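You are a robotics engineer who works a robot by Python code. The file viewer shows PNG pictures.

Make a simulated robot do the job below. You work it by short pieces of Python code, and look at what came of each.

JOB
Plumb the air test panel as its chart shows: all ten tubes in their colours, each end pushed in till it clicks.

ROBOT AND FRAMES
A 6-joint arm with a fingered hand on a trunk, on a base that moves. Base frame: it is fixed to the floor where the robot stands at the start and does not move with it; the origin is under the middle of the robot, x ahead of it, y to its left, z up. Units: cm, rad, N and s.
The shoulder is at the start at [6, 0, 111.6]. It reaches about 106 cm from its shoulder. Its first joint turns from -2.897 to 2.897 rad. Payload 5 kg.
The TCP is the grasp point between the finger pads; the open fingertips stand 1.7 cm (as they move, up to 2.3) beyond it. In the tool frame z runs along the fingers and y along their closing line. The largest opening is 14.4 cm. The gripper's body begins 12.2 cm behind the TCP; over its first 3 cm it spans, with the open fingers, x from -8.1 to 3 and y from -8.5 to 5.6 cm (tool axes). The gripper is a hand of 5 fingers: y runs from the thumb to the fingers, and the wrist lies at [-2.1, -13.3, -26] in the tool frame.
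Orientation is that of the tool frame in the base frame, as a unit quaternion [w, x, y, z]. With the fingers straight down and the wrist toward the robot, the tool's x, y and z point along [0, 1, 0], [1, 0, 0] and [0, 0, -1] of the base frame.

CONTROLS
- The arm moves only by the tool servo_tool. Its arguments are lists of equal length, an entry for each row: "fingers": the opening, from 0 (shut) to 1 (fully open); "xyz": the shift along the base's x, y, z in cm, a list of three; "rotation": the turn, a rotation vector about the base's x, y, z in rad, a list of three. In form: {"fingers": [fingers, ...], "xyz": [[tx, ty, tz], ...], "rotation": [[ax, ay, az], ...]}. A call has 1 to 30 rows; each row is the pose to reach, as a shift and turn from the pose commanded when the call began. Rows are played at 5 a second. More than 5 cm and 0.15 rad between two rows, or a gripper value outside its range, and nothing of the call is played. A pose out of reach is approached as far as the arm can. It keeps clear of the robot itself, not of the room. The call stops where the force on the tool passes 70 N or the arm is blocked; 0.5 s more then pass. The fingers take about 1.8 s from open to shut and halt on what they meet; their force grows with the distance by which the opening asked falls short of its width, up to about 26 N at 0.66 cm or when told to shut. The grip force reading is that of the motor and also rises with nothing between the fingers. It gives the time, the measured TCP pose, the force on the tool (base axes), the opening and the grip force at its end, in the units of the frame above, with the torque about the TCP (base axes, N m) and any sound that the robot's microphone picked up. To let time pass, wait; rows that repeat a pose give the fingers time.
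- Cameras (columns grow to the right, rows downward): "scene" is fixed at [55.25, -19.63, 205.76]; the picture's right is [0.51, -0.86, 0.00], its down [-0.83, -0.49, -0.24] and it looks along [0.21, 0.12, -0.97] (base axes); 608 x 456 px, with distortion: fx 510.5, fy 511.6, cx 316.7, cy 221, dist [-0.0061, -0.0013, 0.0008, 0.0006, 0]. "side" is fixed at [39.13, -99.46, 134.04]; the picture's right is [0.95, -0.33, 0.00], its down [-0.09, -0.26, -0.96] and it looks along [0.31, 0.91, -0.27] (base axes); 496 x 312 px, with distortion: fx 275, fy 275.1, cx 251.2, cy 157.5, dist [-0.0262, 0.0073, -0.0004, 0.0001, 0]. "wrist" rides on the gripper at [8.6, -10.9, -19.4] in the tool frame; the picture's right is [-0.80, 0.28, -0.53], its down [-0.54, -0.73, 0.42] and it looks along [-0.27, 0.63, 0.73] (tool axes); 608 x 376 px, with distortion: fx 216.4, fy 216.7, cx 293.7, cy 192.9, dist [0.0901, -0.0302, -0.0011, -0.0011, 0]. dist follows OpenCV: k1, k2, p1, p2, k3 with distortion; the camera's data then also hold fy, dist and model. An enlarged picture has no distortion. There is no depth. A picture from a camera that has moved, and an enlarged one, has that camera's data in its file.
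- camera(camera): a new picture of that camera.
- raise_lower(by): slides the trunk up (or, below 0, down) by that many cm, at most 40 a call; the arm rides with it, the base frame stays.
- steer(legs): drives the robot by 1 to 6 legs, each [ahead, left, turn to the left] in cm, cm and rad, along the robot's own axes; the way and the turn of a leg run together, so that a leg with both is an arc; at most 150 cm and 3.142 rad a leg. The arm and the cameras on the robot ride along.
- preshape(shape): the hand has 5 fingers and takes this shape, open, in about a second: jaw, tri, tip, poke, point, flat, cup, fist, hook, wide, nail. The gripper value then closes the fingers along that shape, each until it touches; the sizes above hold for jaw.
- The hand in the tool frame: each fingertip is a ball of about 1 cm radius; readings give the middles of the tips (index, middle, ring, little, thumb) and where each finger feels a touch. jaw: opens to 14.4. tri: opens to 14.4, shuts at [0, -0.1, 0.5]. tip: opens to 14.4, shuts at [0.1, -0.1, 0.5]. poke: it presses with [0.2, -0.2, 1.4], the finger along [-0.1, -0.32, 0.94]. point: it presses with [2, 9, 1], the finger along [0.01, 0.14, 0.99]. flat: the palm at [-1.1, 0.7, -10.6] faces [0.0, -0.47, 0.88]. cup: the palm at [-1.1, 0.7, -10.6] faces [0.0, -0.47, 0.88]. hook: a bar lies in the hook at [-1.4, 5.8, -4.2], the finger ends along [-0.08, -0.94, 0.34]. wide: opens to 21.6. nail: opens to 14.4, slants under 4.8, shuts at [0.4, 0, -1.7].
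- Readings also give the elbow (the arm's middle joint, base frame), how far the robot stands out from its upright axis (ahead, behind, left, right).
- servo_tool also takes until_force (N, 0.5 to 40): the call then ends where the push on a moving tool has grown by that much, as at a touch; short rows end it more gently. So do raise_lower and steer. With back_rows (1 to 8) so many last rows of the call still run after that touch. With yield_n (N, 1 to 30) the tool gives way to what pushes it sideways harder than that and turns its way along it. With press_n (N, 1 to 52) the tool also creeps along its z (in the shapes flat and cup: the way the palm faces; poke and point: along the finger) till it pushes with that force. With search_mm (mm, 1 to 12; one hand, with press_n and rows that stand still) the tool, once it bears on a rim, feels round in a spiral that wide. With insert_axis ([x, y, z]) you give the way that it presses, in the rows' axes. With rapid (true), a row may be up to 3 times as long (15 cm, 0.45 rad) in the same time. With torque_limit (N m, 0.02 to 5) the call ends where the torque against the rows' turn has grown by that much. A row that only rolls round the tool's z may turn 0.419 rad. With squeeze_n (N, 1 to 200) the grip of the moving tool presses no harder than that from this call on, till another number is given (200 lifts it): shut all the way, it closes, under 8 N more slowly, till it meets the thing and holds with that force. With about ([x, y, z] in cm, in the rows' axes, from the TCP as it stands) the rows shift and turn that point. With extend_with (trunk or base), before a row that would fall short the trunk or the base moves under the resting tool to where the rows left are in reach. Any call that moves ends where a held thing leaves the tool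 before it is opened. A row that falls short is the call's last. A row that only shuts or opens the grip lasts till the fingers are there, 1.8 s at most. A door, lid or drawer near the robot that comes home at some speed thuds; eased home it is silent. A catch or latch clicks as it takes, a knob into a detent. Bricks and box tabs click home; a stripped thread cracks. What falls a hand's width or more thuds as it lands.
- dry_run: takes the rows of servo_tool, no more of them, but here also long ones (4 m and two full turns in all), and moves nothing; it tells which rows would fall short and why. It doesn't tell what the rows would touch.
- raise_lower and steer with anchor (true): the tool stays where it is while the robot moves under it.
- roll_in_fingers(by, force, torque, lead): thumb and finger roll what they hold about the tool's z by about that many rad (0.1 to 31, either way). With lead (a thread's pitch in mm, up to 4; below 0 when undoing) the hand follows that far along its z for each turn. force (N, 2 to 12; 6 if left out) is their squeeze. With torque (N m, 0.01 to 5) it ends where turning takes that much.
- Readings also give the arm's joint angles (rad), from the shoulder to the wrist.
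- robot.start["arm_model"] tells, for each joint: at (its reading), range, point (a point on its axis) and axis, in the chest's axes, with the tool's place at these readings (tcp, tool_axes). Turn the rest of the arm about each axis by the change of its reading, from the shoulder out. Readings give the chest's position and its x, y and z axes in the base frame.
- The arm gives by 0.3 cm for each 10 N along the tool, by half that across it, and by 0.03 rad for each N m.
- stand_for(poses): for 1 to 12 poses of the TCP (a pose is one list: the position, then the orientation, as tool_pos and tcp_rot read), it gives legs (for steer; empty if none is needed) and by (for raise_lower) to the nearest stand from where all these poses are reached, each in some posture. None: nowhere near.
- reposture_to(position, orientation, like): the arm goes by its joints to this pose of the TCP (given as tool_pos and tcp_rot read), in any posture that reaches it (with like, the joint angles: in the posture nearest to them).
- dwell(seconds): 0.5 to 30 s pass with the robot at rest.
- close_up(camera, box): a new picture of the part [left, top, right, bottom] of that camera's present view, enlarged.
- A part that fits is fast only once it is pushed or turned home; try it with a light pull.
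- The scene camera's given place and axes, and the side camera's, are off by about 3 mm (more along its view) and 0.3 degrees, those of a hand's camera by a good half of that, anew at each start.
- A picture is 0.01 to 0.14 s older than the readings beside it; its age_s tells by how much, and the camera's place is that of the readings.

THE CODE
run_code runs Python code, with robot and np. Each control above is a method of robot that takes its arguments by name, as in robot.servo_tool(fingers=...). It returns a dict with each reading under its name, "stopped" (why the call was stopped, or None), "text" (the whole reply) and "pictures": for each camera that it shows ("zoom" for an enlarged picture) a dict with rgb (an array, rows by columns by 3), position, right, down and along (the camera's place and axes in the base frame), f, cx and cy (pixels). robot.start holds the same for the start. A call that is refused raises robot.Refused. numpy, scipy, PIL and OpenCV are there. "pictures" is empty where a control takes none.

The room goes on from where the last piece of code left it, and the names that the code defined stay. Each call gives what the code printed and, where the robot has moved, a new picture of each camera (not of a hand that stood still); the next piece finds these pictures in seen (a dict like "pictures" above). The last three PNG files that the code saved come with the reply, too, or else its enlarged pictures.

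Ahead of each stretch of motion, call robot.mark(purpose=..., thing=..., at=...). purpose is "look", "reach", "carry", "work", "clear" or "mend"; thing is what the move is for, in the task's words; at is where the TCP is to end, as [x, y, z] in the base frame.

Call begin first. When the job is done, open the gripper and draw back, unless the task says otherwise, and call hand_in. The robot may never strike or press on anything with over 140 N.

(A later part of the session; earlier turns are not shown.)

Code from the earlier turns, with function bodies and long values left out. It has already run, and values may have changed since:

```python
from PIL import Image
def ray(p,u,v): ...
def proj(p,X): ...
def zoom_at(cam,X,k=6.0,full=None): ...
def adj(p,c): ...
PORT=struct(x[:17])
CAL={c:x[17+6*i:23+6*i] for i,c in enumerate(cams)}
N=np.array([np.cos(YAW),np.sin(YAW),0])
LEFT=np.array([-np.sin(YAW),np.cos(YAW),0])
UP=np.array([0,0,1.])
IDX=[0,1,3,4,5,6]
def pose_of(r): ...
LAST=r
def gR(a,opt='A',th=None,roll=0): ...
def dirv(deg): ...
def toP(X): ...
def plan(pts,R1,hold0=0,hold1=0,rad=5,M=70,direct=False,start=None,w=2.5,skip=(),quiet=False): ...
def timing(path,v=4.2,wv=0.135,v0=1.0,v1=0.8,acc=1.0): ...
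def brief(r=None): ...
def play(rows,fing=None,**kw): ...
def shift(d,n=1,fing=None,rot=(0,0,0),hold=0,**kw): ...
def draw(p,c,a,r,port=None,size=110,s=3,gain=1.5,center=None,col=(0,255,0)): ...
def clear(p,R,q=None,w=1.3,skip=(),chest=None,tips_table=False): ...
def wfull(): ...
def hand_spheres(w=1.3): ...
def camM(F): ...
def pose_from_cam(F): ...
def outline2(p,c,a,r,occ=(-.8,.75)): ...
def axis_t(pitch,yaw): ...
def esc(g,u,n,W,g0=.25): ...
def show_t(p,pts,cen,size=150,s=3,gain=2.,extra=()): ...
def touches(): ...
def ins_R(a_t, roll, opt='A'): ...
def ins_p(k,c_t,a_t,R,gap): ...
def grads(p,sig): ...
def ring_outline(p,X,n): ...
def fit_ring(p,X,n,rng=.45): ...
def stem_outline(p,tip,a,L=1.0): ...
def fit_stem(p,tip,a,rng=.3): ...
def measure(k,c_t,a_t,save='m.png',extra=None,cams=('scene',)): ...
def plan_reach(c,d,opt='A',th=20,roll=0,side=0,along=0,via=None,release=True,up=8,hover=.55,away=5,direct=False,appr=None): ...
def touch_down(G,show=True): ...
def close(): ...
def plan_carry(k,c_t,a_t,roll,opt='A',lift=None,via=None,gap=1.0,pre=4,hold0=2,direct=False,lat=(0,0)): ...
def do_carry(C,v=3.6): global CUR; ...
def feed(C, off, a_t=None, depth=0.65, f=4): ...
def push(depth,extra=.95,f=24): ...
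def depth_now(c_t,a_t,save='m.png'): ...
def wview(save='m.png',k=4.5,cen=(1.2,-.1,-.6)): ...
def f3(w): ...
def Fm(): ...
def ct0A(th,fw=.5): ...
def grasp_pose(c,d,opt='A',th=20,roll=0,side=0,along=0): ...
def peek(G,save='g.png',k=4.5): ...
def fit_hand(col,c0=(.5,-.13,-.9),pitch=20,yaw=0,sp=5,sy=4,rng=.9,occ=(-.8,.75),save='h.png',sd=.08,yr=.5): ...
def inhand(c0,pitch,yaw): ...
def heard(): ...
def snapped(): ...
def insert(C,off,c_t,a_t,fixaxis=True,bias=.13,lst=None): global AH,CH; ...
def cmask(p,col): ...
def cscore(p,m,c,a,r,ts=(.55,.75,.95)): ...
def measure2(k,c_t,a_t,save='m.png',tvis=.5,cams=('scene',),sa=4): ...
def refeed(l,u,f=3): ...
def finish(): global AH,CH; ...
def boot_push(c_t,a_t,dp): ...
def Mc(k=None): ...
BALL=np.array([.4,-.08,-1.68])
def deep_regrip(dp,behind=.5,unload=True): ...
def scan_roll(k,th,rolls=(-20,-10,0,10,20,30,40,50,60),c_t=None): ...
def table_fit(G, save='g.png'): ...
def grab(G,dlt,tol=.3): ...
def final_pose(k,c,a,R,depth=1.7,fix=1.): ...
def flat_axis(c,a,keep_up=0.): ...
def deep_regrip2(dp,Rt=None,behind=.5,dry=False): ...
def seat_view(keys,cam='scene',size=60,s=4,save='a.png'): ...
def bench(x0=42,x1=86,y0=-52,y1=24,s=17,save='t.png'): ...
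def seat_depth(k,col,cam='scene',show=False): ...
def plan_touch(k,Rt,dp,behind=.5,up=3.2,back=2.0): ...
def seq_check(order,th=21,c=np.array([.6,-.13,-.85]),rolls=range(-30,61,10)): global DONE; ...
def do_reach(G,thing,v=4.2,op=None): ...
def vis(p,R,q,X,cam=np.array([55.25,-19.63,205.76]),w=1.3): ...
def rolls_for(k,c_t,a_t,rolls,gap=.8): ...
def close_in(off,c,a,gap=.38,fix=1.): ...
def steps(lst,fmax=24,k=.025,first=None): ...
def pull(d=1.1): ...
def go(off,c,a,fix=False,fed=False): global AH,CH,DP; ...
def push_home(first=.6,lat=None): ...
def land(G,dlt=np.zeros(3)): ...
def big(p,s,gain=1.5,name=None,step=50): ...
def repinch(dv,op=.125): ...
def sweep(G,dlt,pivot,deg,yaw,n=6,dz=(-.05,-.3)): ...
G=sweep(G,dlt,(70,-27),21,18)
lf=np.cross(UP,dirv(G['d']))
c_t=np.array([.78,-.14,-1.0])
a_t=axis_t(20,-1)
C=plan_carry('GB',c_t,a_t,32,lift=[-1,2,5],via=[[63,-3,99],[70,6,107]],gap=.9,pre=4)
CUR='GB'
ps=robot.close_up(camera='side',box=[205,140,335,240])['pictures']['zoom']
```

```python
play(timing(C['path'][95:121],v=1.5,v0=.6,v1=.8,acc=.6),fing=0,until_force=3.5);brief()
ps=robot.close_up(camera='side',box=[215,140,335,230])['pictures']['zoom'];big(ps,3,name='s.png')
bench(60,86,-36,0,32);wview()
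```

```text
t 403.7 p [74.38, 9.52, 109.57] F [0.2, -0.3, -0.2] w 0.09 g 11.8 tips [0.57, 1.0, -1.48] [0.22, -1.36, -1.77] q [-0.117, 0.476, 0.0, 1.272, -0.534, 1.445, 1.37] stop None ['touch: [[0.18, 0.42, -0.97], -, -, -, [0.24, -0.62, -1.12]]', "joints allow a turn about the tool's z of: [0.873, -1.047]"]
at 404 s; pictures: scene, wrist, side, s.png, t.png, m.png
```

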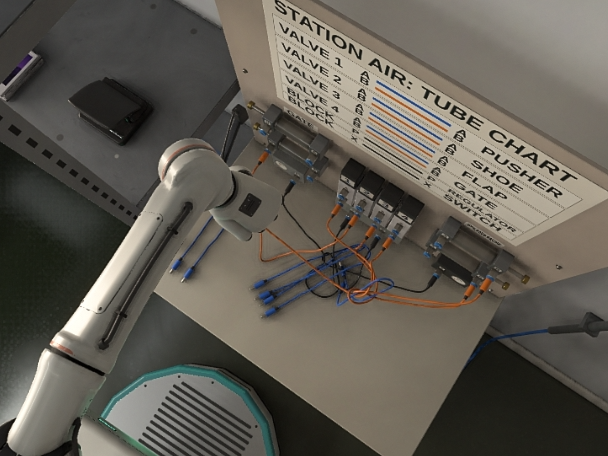

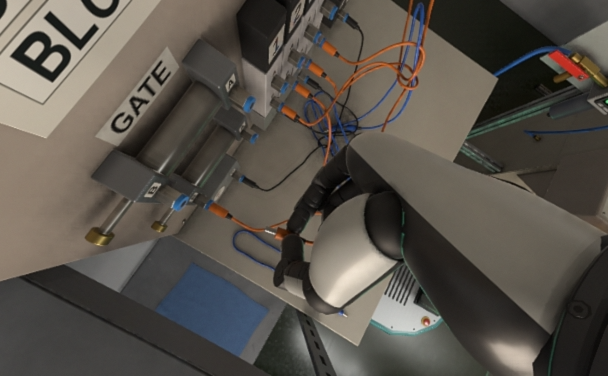

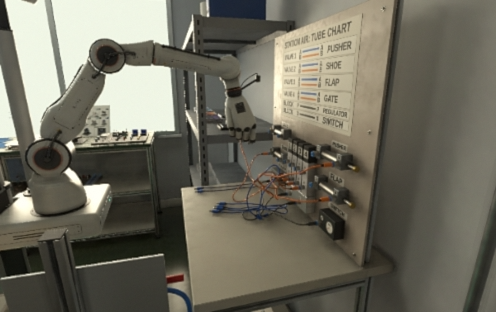

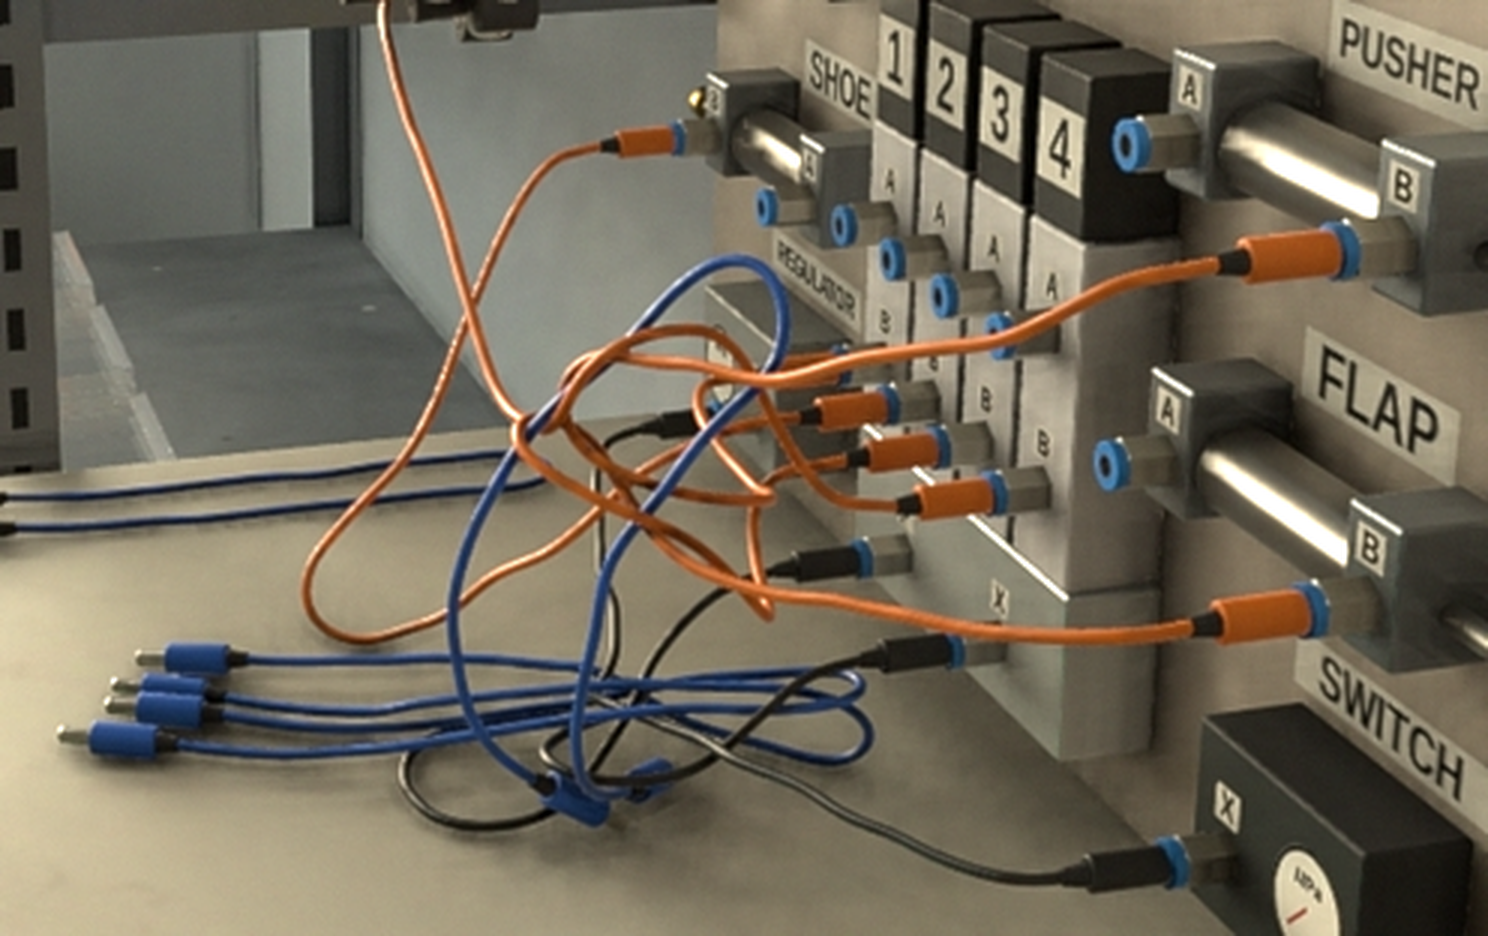

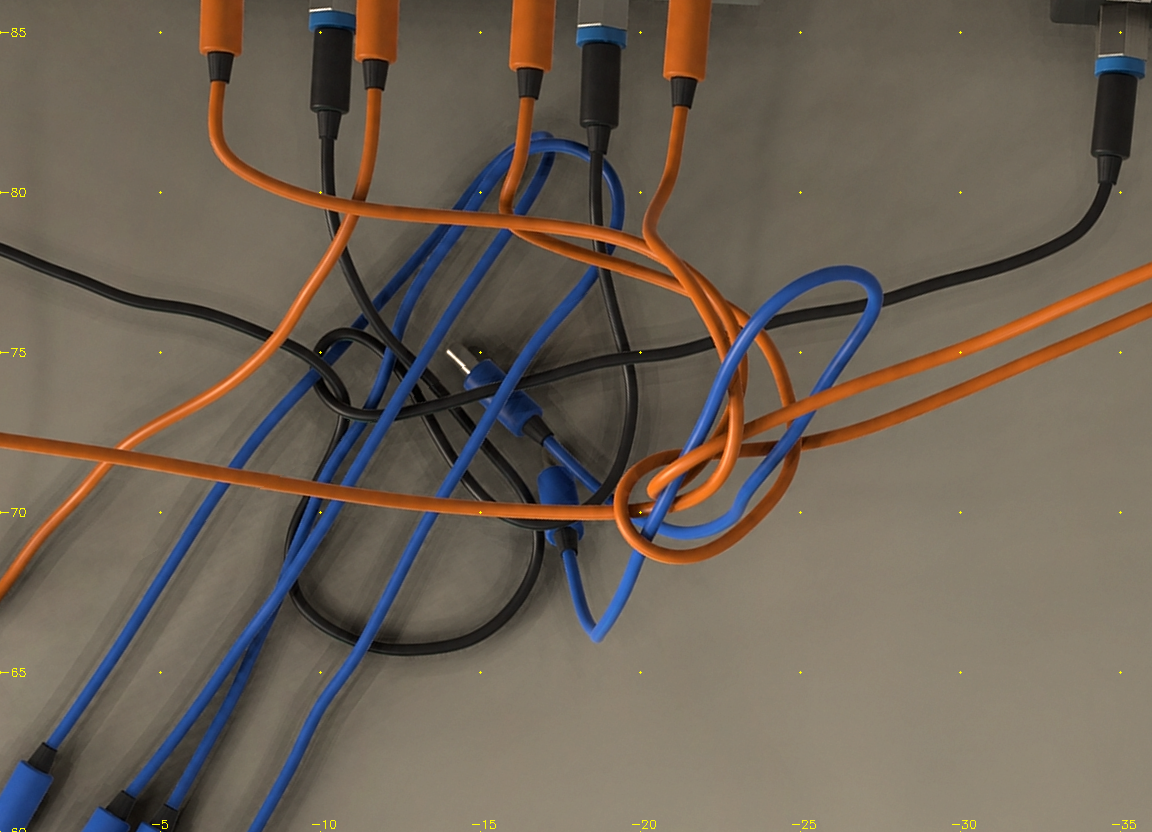

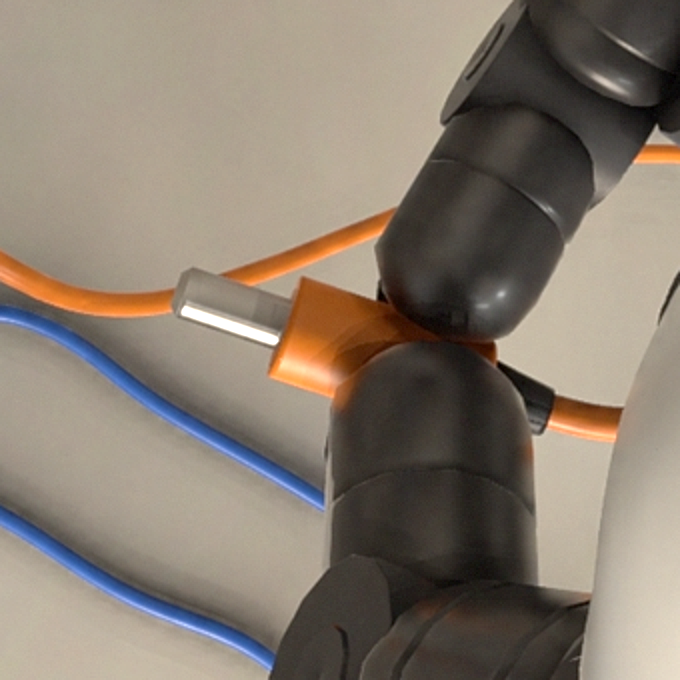

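```python
play(timing(C['path'][120:],v=2,v0=.6,v1=.5,acc=.6),fing=0);brief()
c_t,a_t=inhand(np.array([.85,-.14,-.9]),20,0)
off,c2,a2=measure2('GB',c_t,a_t,tvis=.3)
```

```text
t 405.5 p [81.26, 11.3, 111.5] F [-1.1, -0.4, -0.1] w 0.0 g 11.9 tips [0.57, 1.0, -1.48] [0.17, -1.45, -1.7] q [-0.164, 0.63, 0.0, 1.009, -0.618, 1.511, 1.595] stop None ['touch: [[0.06, 0.46, -0.66], -, -, -, [0.05, -0.79, -0.91]]', "joints allow a turn about the tool's z of: [0.349, -1.222]"]
in hand c [ 0.798 -0.275 -0.838] pitch 20.4 yaw -3.9 score 0.594
tip-port wrist only [-0.67  0.17 -0.02] joint [-0.67  0.21 -0.24] axis deg (left,up) [3.27 0.96] was [2.79 0.98] c [ 0.73 -0.17 -0.65] score 1.35
at 406 s; pictures: scene, wrist, side, m.png
```

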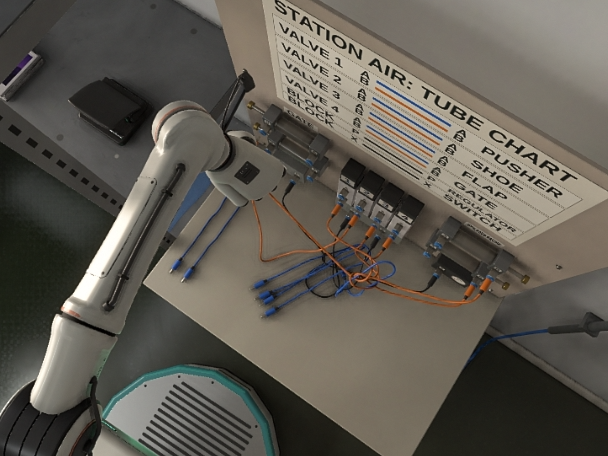

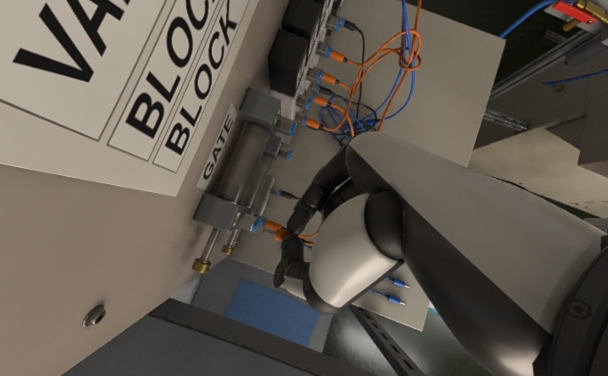

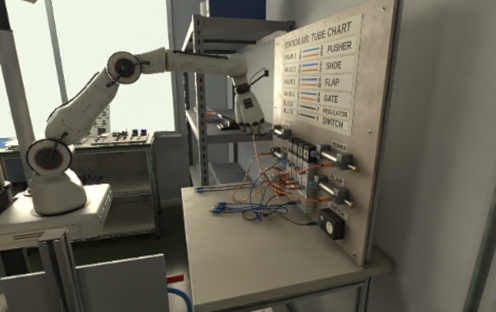

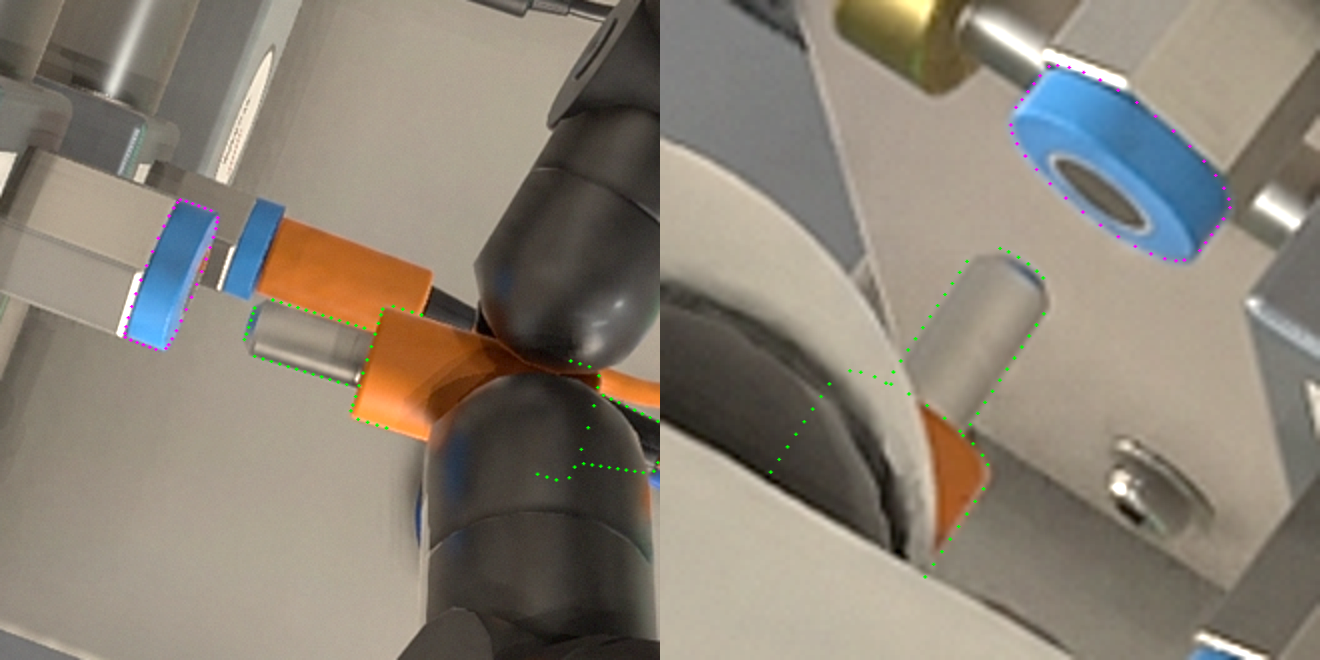

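```python
off=N*-.67+LEFT*.21+UP*-.28
C['c_t']=c2;feed(C,off,None,depth=.5,f=3)
dp,CH,AH,o2=depth_now(c2,a2);print(dp)
ps=adj(zoom_at('scene',PORT[CUR]-N*.5),CAL['scene']);Image.fromarray(show_t(ps,[],PORT[CUR]-N*.5,size=50,s=6,gain=1.8)).save('a.png')
```

```text
t 408.1 p [82.12, 10.89, 111.77] F [-3.4, -1.1, -0.6] w 0.03 g 16.9 tips [0.56, 0.98, -1.53] [0.3, -1.42, -1.69] q [-0.157, 0.668, 0.0, 0.939, -0.63, 1.55, 1.567] stop stopped in row 6: the force on the tool changed by as much as was asked; the commanded pose now lies on the row's line, as far along as the tool got ['touch: [[0.24, 0.32, -0.88], -, -, -, [0.24, -0.7, -0.78]]', "joints allow a turn about the tool's z of: [0.349, -1.222]", "stopped in row 6: the force on the tool changed by as much as was asked; the commanded pose now lies on the row's line, as far along as the tool got"]
in hand c [ 0.832 -0.187 -0.621] pitch 19.1 yaw -5.1 score 0.537
tip-port (N,left,up): by pose [ 0.25 -0.06  0.12] wrist [ 0.42 -0.02  0.13] view [ 0.04  0.08 -1.  ] ring 0.64
both [ 0.42 -0.02  0.13] axis [3.   2.84]
0.42060320282743763
at 408 s; pictures: scene, wrist, side, m.png, a.png
```

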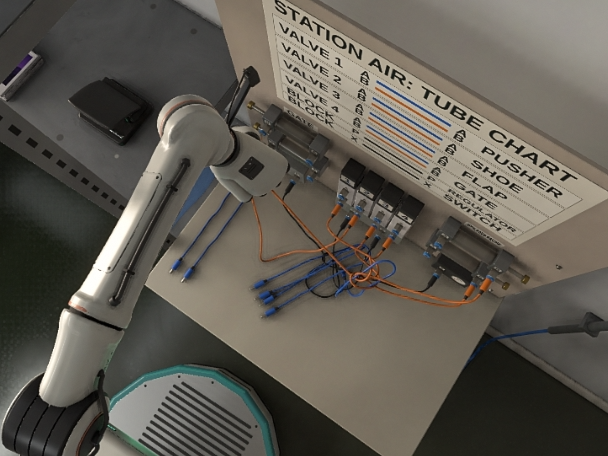

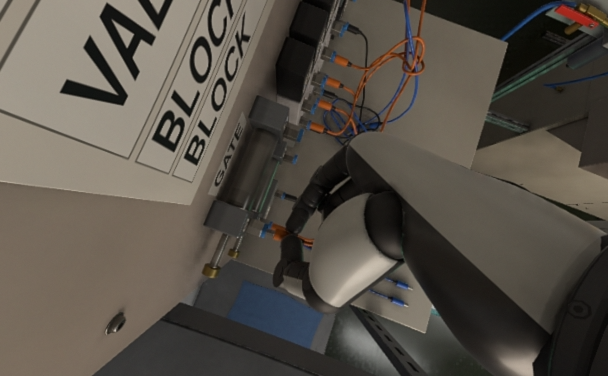

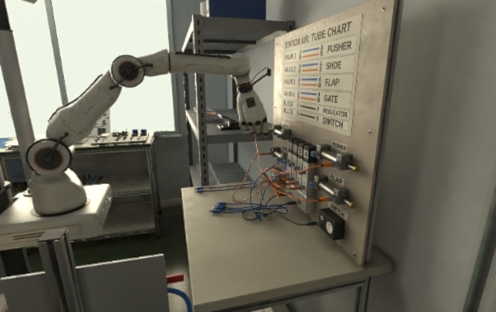

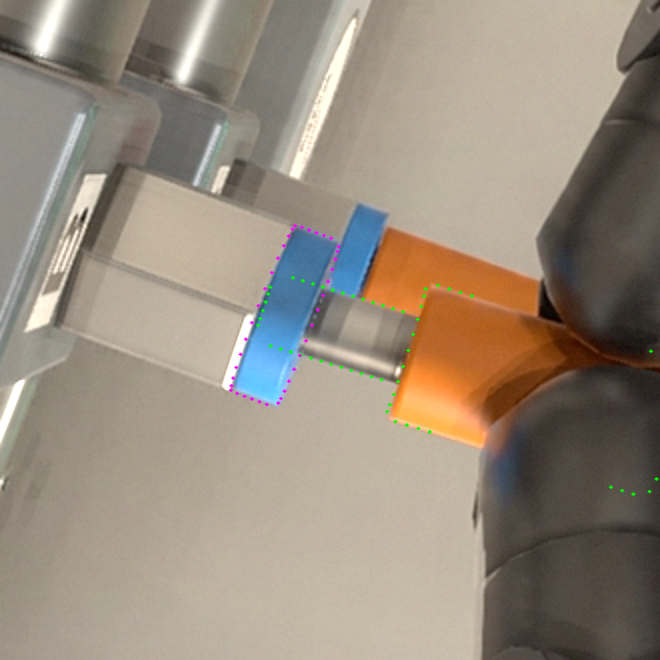

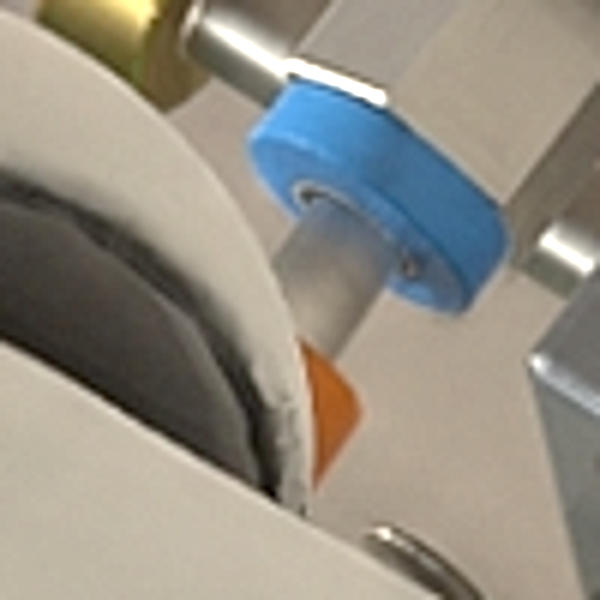

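```python
c_in=CH.copy()
ok=steps([.4,.3],first=LEFT*.1+UP*.06)
dp,CH,AH,o2=depth_now(CH-AH*.1,axis_t(20,-2));print(dp,(c_in-CH)@AH)
```

```text
step 0.4 lat [0.1  0.06] F [-3.91 -1.89 -0.47] M [-3.   4.8] g 25.9 w 0.03 []
 step 0.3 lat [-0.04 -0.03] F [-9.95 -2.22 -0.73] M [-1.8  4.8] g 26.3 w 0.03 []
in hand c [ 0.003  0.037 -1.079] pitch 19.2 yaw -3.9 score 0.408
tip-port (N,left,up): by pose [-0.17 -0.18  0.13] wrist [ 0.03 -0.23  0.13] view [ 0.02  0.08 -1.  ] ring 0.65
both [ 0.03 -0.23  0.13] axis [2.12 2.05]
0.030697063994014367 0.9465495601946821
at 410 s; pictures: scene, wrist, side, m.png
```

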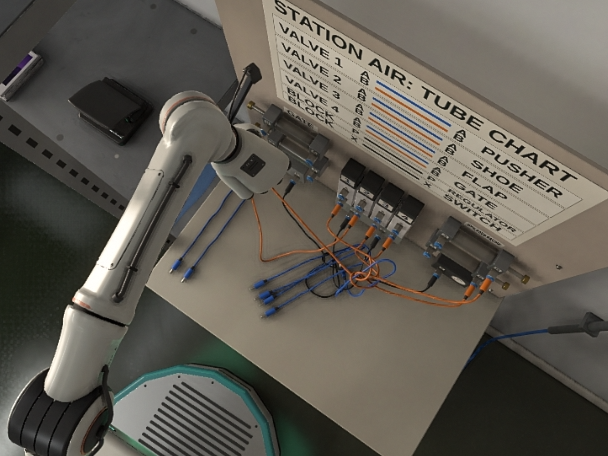

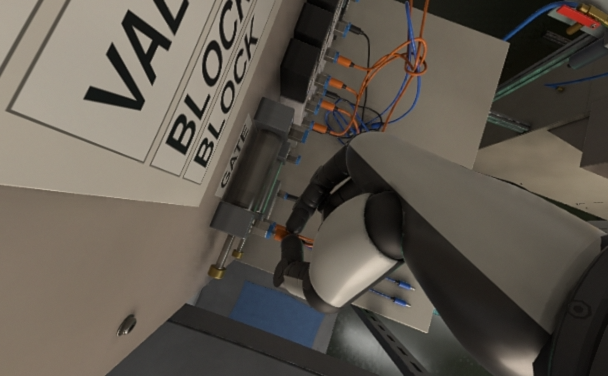

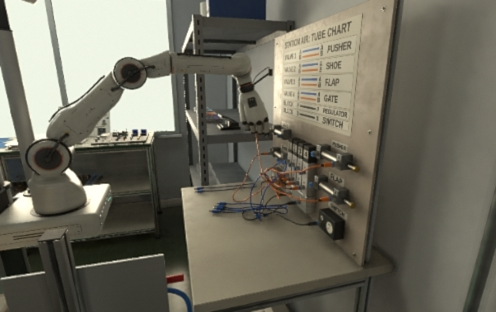

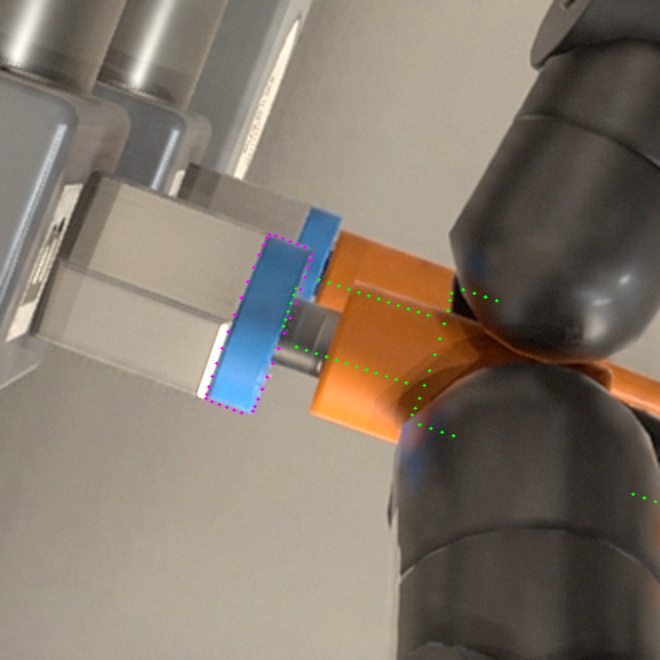

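```python
ok=steps([.3,.25,.2,.2],fmax=20)
if ok: pull(max(-Fm()@N,4)*.04+.12)
wview()
```

```text
step 0.3 lat [-0.05 -0.02] F [-10.72  -1.95  -1.06] M [-3.4  3.8] g 26.0 w 0.03 []
 step 0.25 lat [-0.04 -0.04] F [-10.25  -1.13  -0.43] M [-0.7 -0.8] g 26.2 w 0.03 ['heard: snap']
  home F [-15.87  -0.9    0.1 ]
pull F [ 2.79  1.   -1.25] w 0.03 []
at 413 s; pictures: scene, wrist, side, m.png
```

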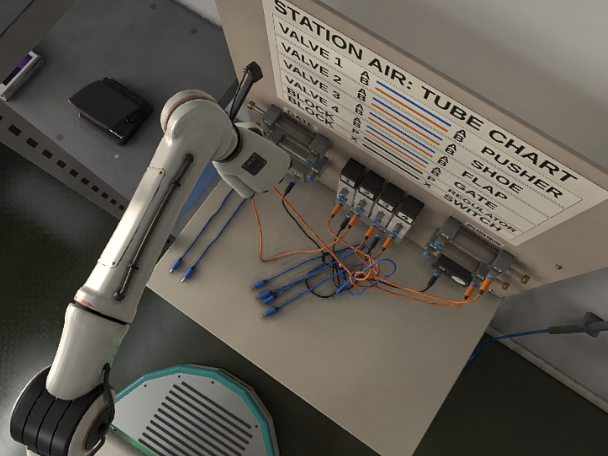

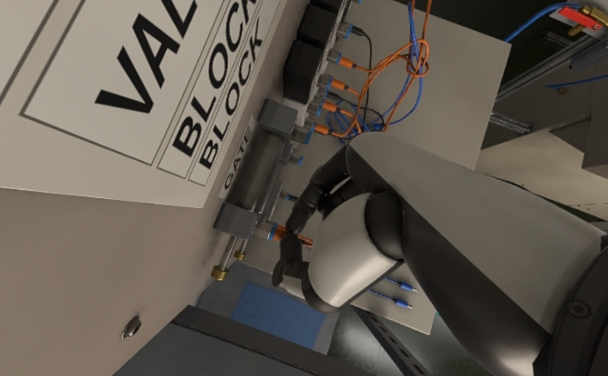

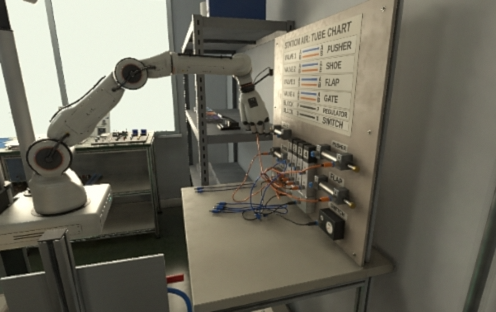

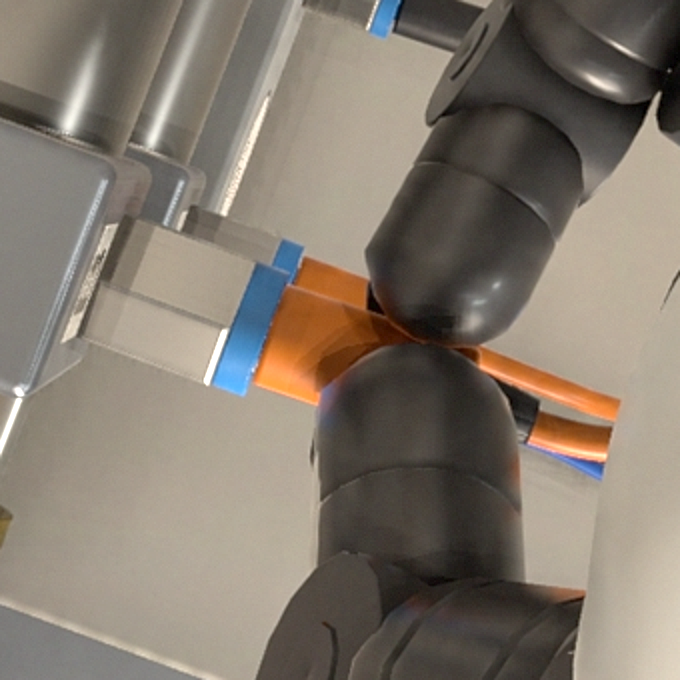

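```python
pS=adj(zoom_at('side',[72,-18,95],4),CAL['side']);pC=adj(zoom_at('scene',[71,-17,92],4.5),CAL['scene'])
big(pS,3,name='s.png');big(pC,2.4,name='c.png')
bench(46,86,-30,24,22)
```

```text
at 413 s; pictures: s.png, c.png, t.png
```

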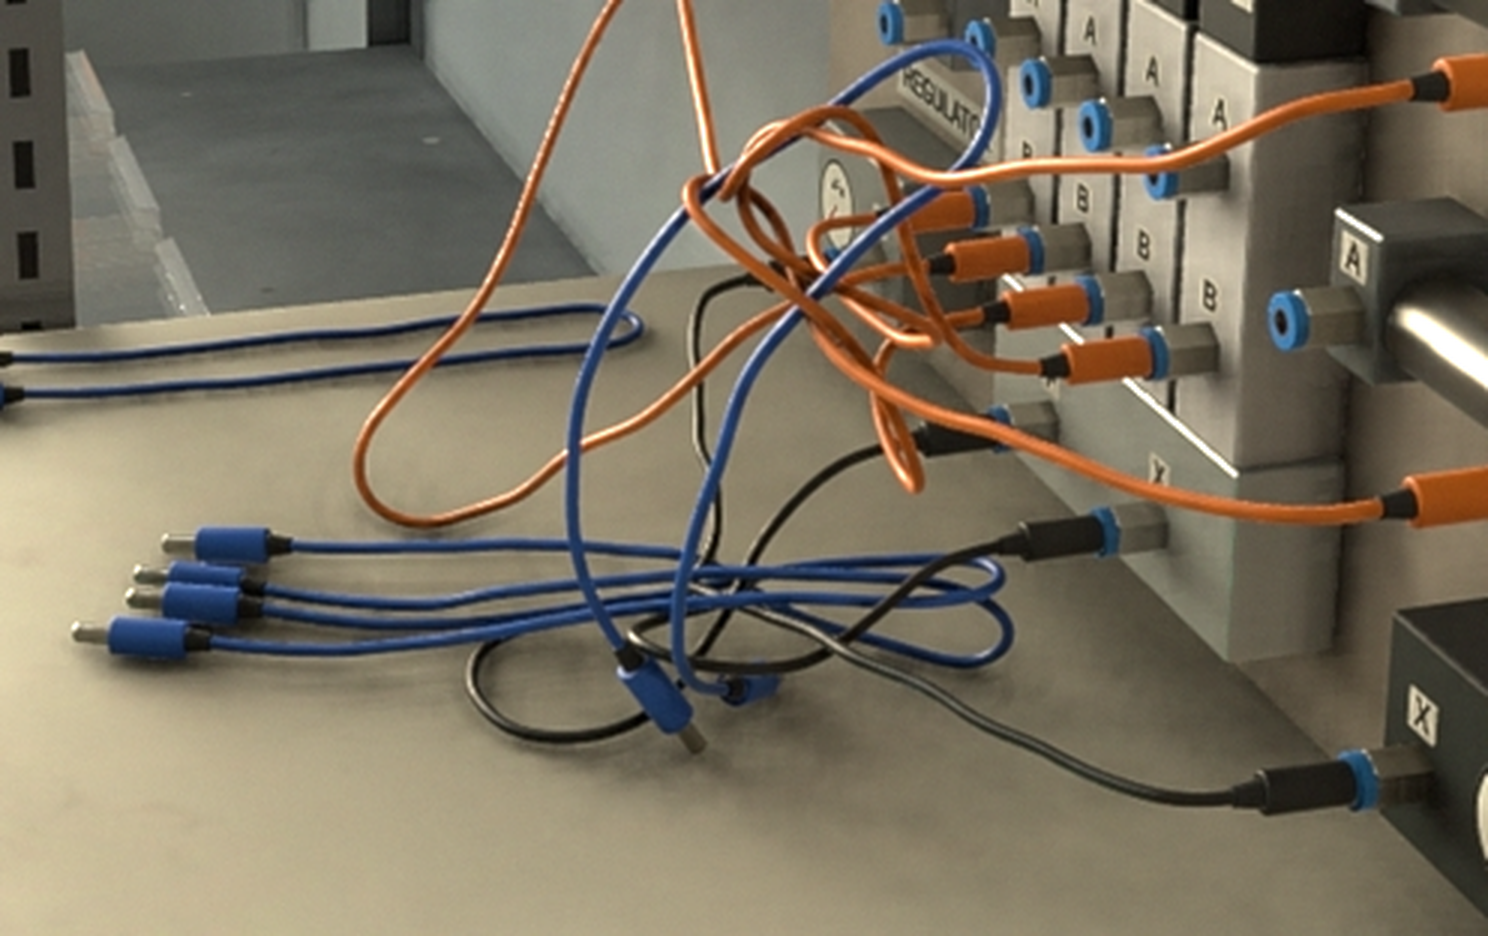

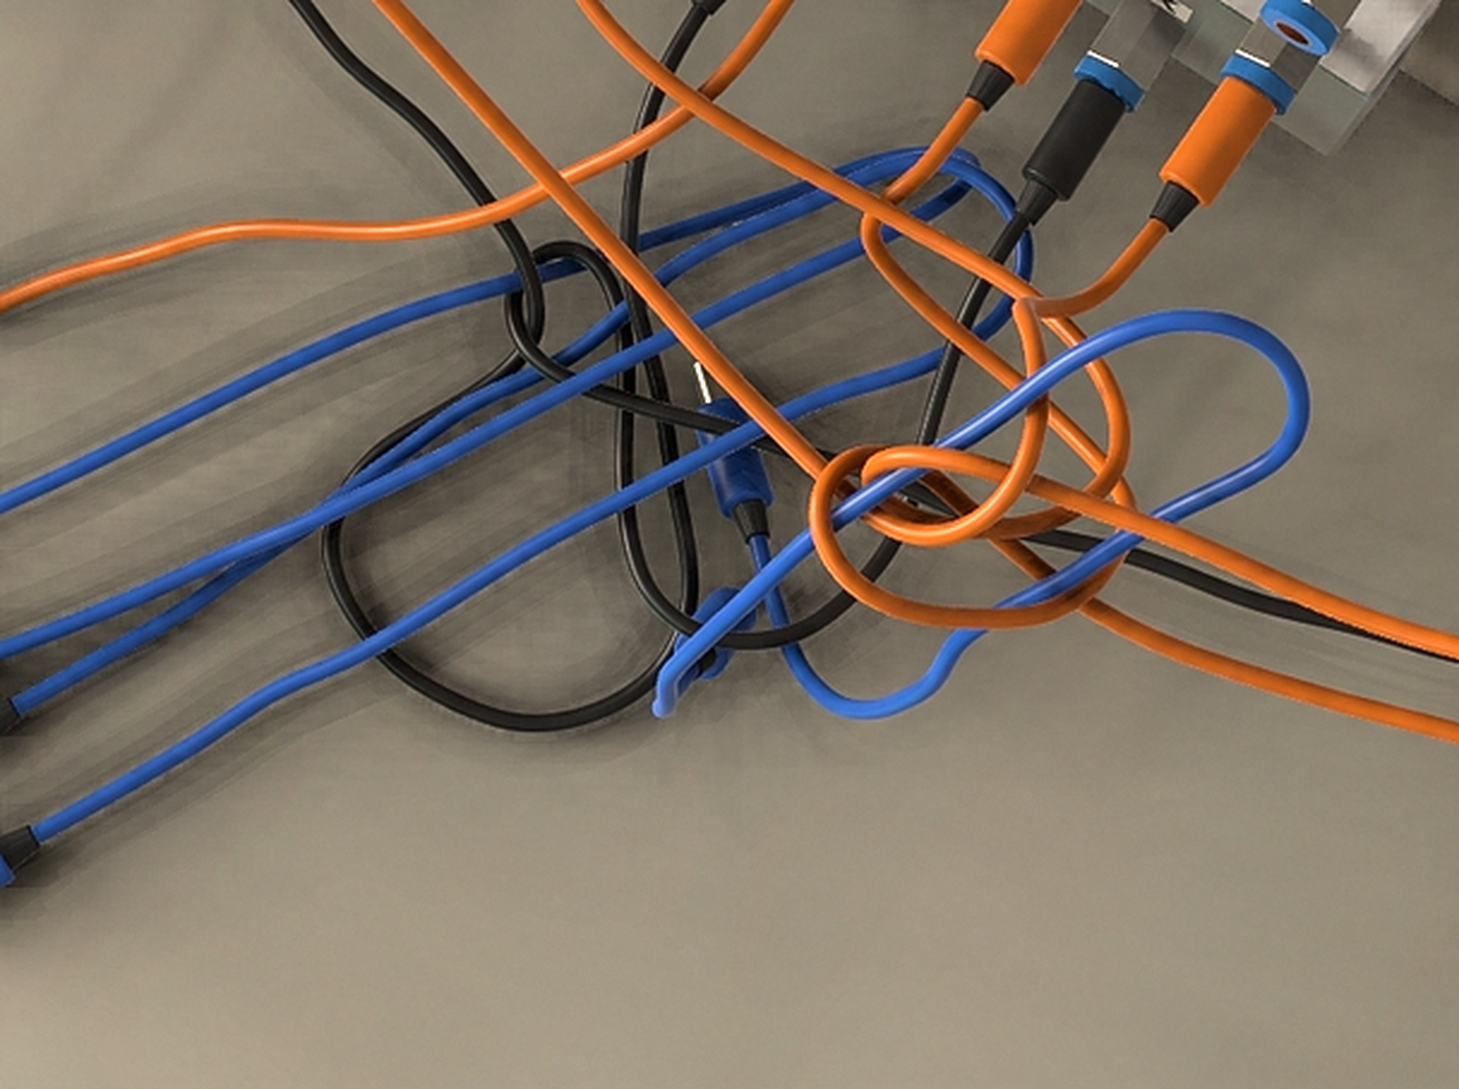

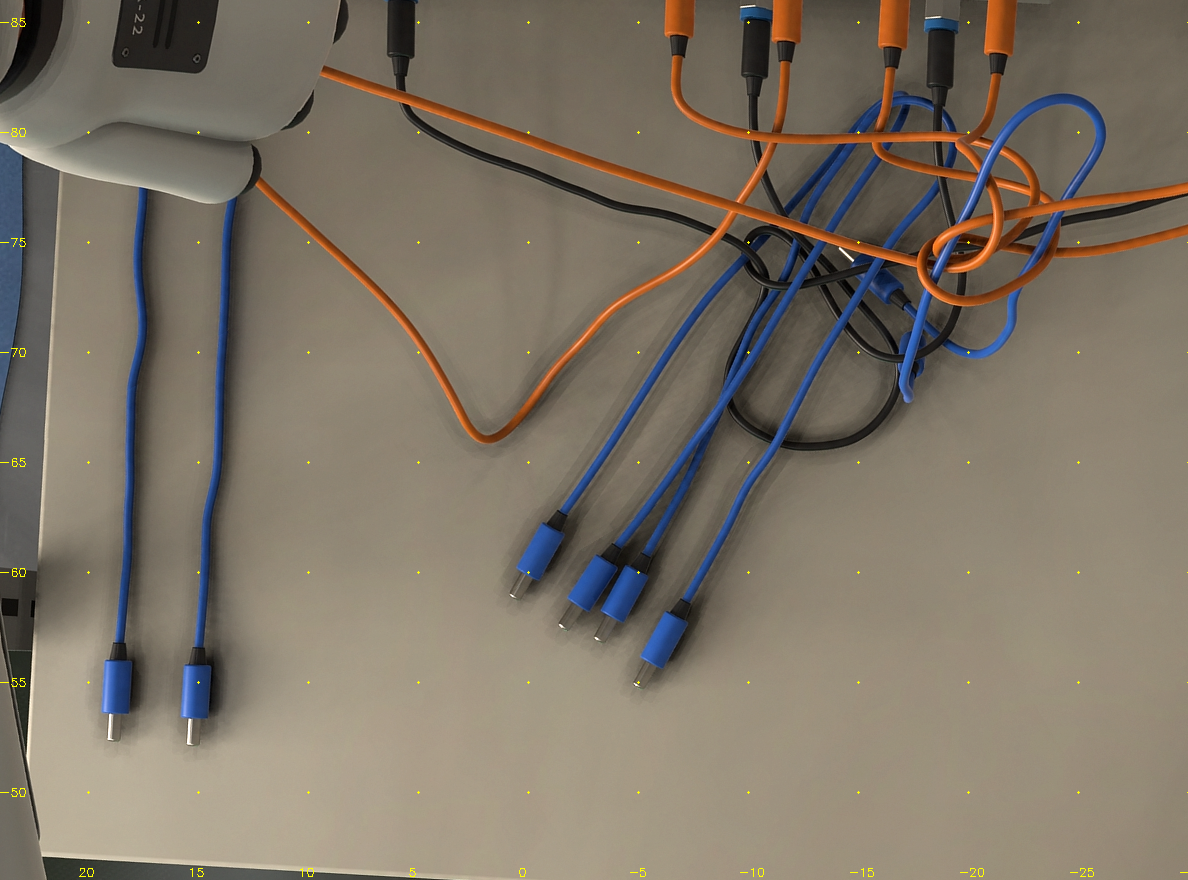

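```python
def tri_curve(pA,sA,ptsA,pB,sB,ptsB):
    B=np.array(ptsB,float);t=np.linspace(0,len(B)-1,400);Bd=np.c_[np.interp(t,range(len(B)),B[:,0]),np.interp(t,range(len(B)),B[:,1])]
    RB=[ray(pB,(u+.5)/sB-.5,(v+.5)/sB-.5) for u,v in Bd];out=[]
    for i,(u,v) in enumerate(ptsA):
        o,d=ray(pA,(u+.5)/sA-.5,(v+.5)/sA-.5);res=[]
        for j,(o2,d2) in enumerate(RB):
            s=np.linalg.lstsq(np.c_[d,-d2],o2-o,rcond=None)[0];res.append((np.linalg.norm(o+d*s[0]-o2-d2*s[1]),j,o+d*s[0]))
        e=np.array([r[0] for r in res]);mins=[j for j in range(len(e)) if e[j]<.25 and e[j]<=e[max(j-1,0)] and e[j]<=e[min(j+1,len(e)-1)]]
        print((u,v),[(round(t[j],1),res[j][2].round(2).tolist(),round(e[j],2)) for j in mins])
side_pts=[(625,650),(585,580),(572,460),(590,350),(640,260),(700,192),(770,145),(850,92),(910,58),(950,47),(985,60),(996,100),(980,150),(930,195),(860,245),(790,315),(740,390),(705,500),(682,590),(678,660),(700,690)]
top_pts=[(662,705),(720,620),(800,545),(900,470),(1000,405),(1090,348),(1150,325),(1210,320),(1265,338),(1297,390),(1285,445),(1240,480),(1170,515),(1100,555),(1000,608),(955,645),(920,695),(860,710),(790,650)]
tri_curve(pC,2.4,top_pts,pS,3,side_pts)
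print('O4');tri_curve(pC,2.4,[(1400,625),(1250,560),(1150,520),(1040,485),(930,455),(870,465)],pS,3,[(1410,88),(1300,108),(1200,152),(1100,165),(950,180),(880,158),(820,138),(780,125),(748,150)])
```

```text
(662, 705) [(np.float64(2.0), [66.98, -17.44, 95.81], np.float64(0.12))]
(720, 620) [(np.float64(3.6), [68.41, -17.68, 100.77], np.float64(0.03))]
(800, 545) [(np.float64(4.7), [70.04, -18.3, 103.42], np.float64(0.02)), (np.float64(16.7), [71.17, -18.19, 95.51], np.float64(0.03))]
(900, 470) [(np.float64(5.8), [71.91, -19.21, 105.21], np.float64(0.01)), (np.float64(15.1), [72.77, -19.18, 100.0], np.float64(0.03))]
(1000, 405) [(np.float64(6.7), [73.62, -20.18, 106.69], np.float64(0.05)), (np.float64(14.1), [74.41, -20.2, 102.38], np.float64(0.05))]
(1090, 348) [(np.float64(7.7), [75.11, -21.04, 107.92], np.float64(0.0)), (np.float64(13.2), [75.92, -21.1, 103.9], np.float64(0.01))]
(1150, 325) [(np.float64(8.5), [75.91, -21.75, 108.48], np.float64(0.01)), (np.float64(12.5), [76.66, -21.82, 104.94], np.float64(0.0))]
(1210, 320) [(np.float64(9.4), [76.5, -22.62, 108.66], np.float64(0.0)), (np.float64(11.9), [77.07, -22.7, 106.03], np.float64(0.0))]
(1265, 338) [(np.float64(10.9), [76.93, -23.65, 107.66], np.float64(0.0))]
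(1297, 390) [(np.float64(10.0), [76.11, -24.53, 109.04], np.float64(0.02)), (np.float64(11.2), [76.4, -24.6, 107.67], np.float64(0.01))]
(1285, 445) [(np.float64(9.0), [75.04, -24.79, 109.56], np.float64(0.01)), (np.float64(12.2), [75.66, -24.95, 106.5], np.float64(0.02))]
(1240, 480) [(np.float64(8.1), [74.15, -24.43, 109.28], np.float64(0.02)), (np.float64(12.8), [74.85, -24.6, 105.65], np.float64(0.03))]
(1170, 515) [(np.float64(7.3), [73.13, -23.71, 108.46], np.float64(0.01)), (np.float64(13.6), [73.85, -23.87, 104.49], np.float64(0.03))]
(1100, 555) [(np.float64(6.6), [72.04, -23.03, 107.49], np.float64(0.06)), (np.float64(14.3), [72.77, -23.17, 103.22], np.float64(0.03))]
(1000, 608) [(np.float64(5.7), [70.52, -22.0, 106.1], np.float64(0.03)), (np.float64(15.3), [71.3, -22.11, 100.94], np.float64(0.04))]
(955, 645) [(np.float64(5.2), [69.63, -21.64, 105.36], np.float64(0.03)), (np.float64(16.0), [70.48, -21.76, 99.38], np.float64(0.0))]
(920, 695) [(np.float64(4.6), [68.64, -21.56, 104.47], np.float64(0.0)), (np.float64(16.8), [69.66, -21.71, 96.71], np.float64(0.0))]
(860, 710) [(np.float64(4.1), [68.0, -20.77, 103.21], np.float64(0.0)), (np.float64(17.9), [69.21, -20.88, 93.32], np.float64(0.01)), (np.float64(19.8), [69.59, -20.91, 90.21], np.float64(0.0))]
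(790, 650) [(np.float64(3.9), [68.41, -19.11, 102.22], np.float64(0.04)), (np.float64(18.5), [69.82, -19.04, 91.02], np.float64(0.0)), (np.float64(19.3), [69.99, -19.04, 89.7], np.float64(0.01))]
O4
(1400, 625) [(np.float64(3.9), [73.75, -28.23, 107.18], np.float64(0.01))]
(1250, 560) [(np.float64(4.7), [73.49, -25.41, 106.66], np.float64(0.02))]
(1150, 520) [(np.float64(5.3), [73.23, -23.52, 106.45], np.float64(0.01))]
(1040, 485) [(np.float64(6.0), [72.8, -21.52, 106.28], np.float64(0.0))]
(930, 455) [(np.float64(7.1), [72.3, -19.54, 106.0], np.float64(0.01))]
(870, 465) [(np.float64(8.0), [71.72, -18.69, 105.15], np.float64(0.12))]
at 413 s; pictures: none, as the robot has not moved
```

```python
COL='b';Xc=np.array([75.55,-21.45,108.25])
Rg=gR(dirv(-8),'A',20,3);pg=Xc-UP*.12-Rg@BALL
p,R=pose_of(LAST);e=-R[:,2]-N*.55;e/=np.linalg.norm(e)
path,info=plan([p+e*2.2,p+e*2.2-N*4+UP*3,[75,-12,117],pg+UP*5,pg],Rg,hold0=3,hold1=3,rad=4,w=2.3,skip=('GB',),direct=True)
G=dict(path=path,info=info,pg=pg,Rg=Rg,release=True)
assert info['clear'][0]>1
do_reach(G,'blue tube (its bend, to free it from the knot)')
def tview(Xt,size=200,s=2,k=4,save='m.png',marks=()):
    pw=toolcam(wzoom(np.array(Xt,float),k=k));im=show_t(pw,[proj(pw,np.array(m,float)) for m in marks],np.array(Xt,float),size=size,s=s);Image.fromarray(im).save(save)
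tview(BALL,size=180,marks=[BALL])
ps=adj(zoom_at('side',Xc,5),CAL['side']);p,R=pose_of(LAST)
Image.fromarray(show_t(ps,[proj(ps,p+R@BALL)],Xc,size=130,s=3,gain=1.6)).save('a.png')
```

```text
{'ok': True, 'L': np.float64(43.9), 'rot': 0.51, 'margin': np.float64(0.86), 'j6min': np.float64(1.22), 'j4min': np.float64(0.89), 'clear': (2.7, 'GA', 7), 'at': 0.0, 'q': array([ 0.13,  0.52,  1.39, -1.05,  1.22,  1.68])}
t 418.9 p [75.78, -21.53, 106.42] F [0.4, 0.4, -0.8] w 2.27 g 0.1 tips [0.36, 2.17, -1.61] [0.3, -2.31, -1.78] q [0.133, 0.511, 0.0, 1.389, -1.051, 1.213, 1.688] stop None ["joints allow a turn about the tool's z of: [1.047, -1.047]"]
at 419 s; pictures: scene, wrist, side, m.png, a.png
```

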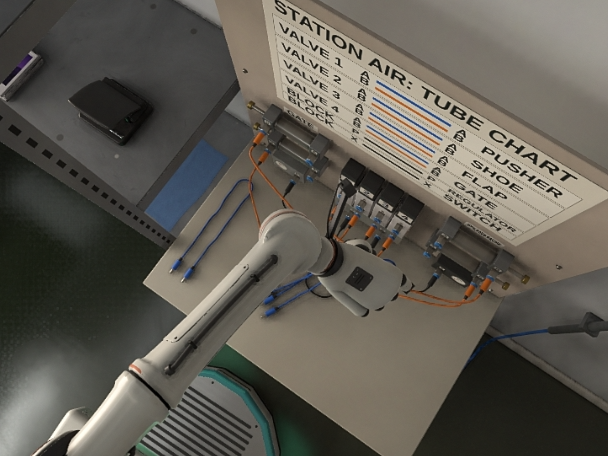

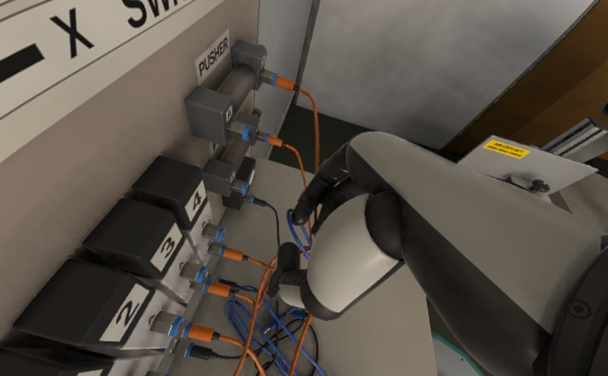

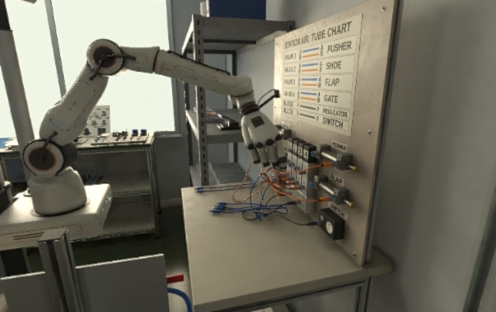

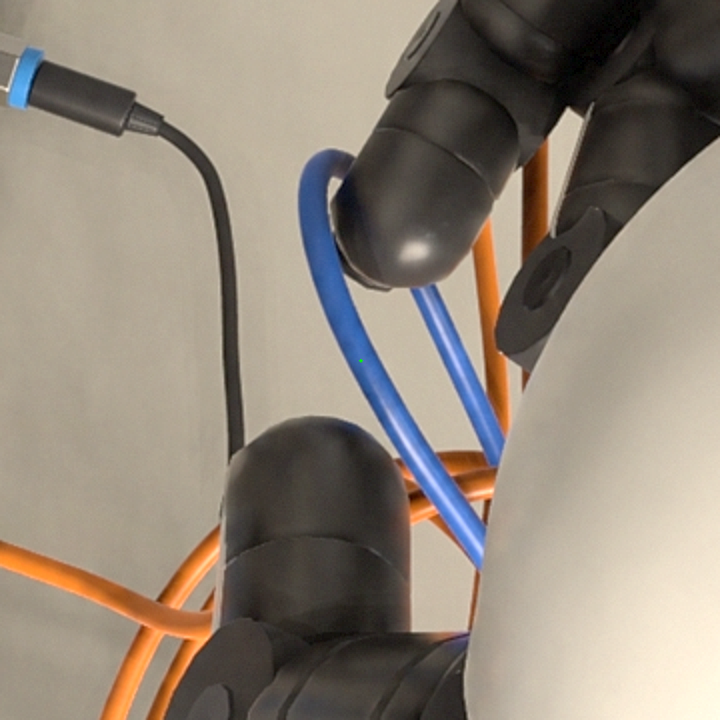

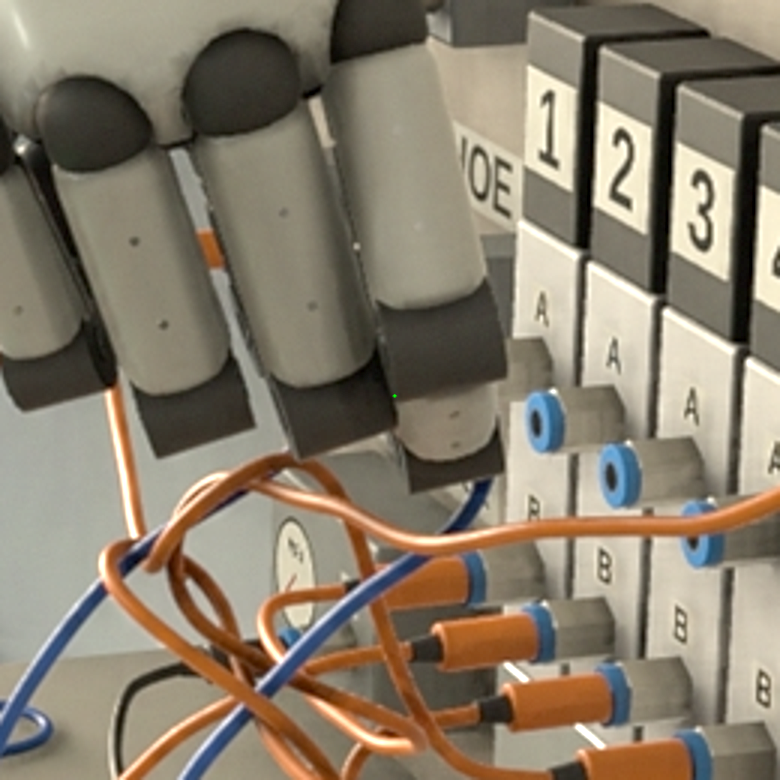

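```python
shift([0,0,-.15],n=1,hold=1,fing=0,squeeze_n=200);brief();tview(BALL,size=180,marks=[BALL])
```

```text
t 419.8 p [75.61, -21.56, 106.5] F [0.6, 0.6, -0.4] w 0.38 g 0.0 tips [0.48, 1.06, -1.52] [0.27, -1.51, -1.68] q [0.133, 0.51, 0.0, 1.395, -1.051, 1.21, 1.691] stop None ["joints allow a turn about the tool's z of: [1.047, -1.047]"]
at 420 s; pictures: scene, wrist, side, m.png
```

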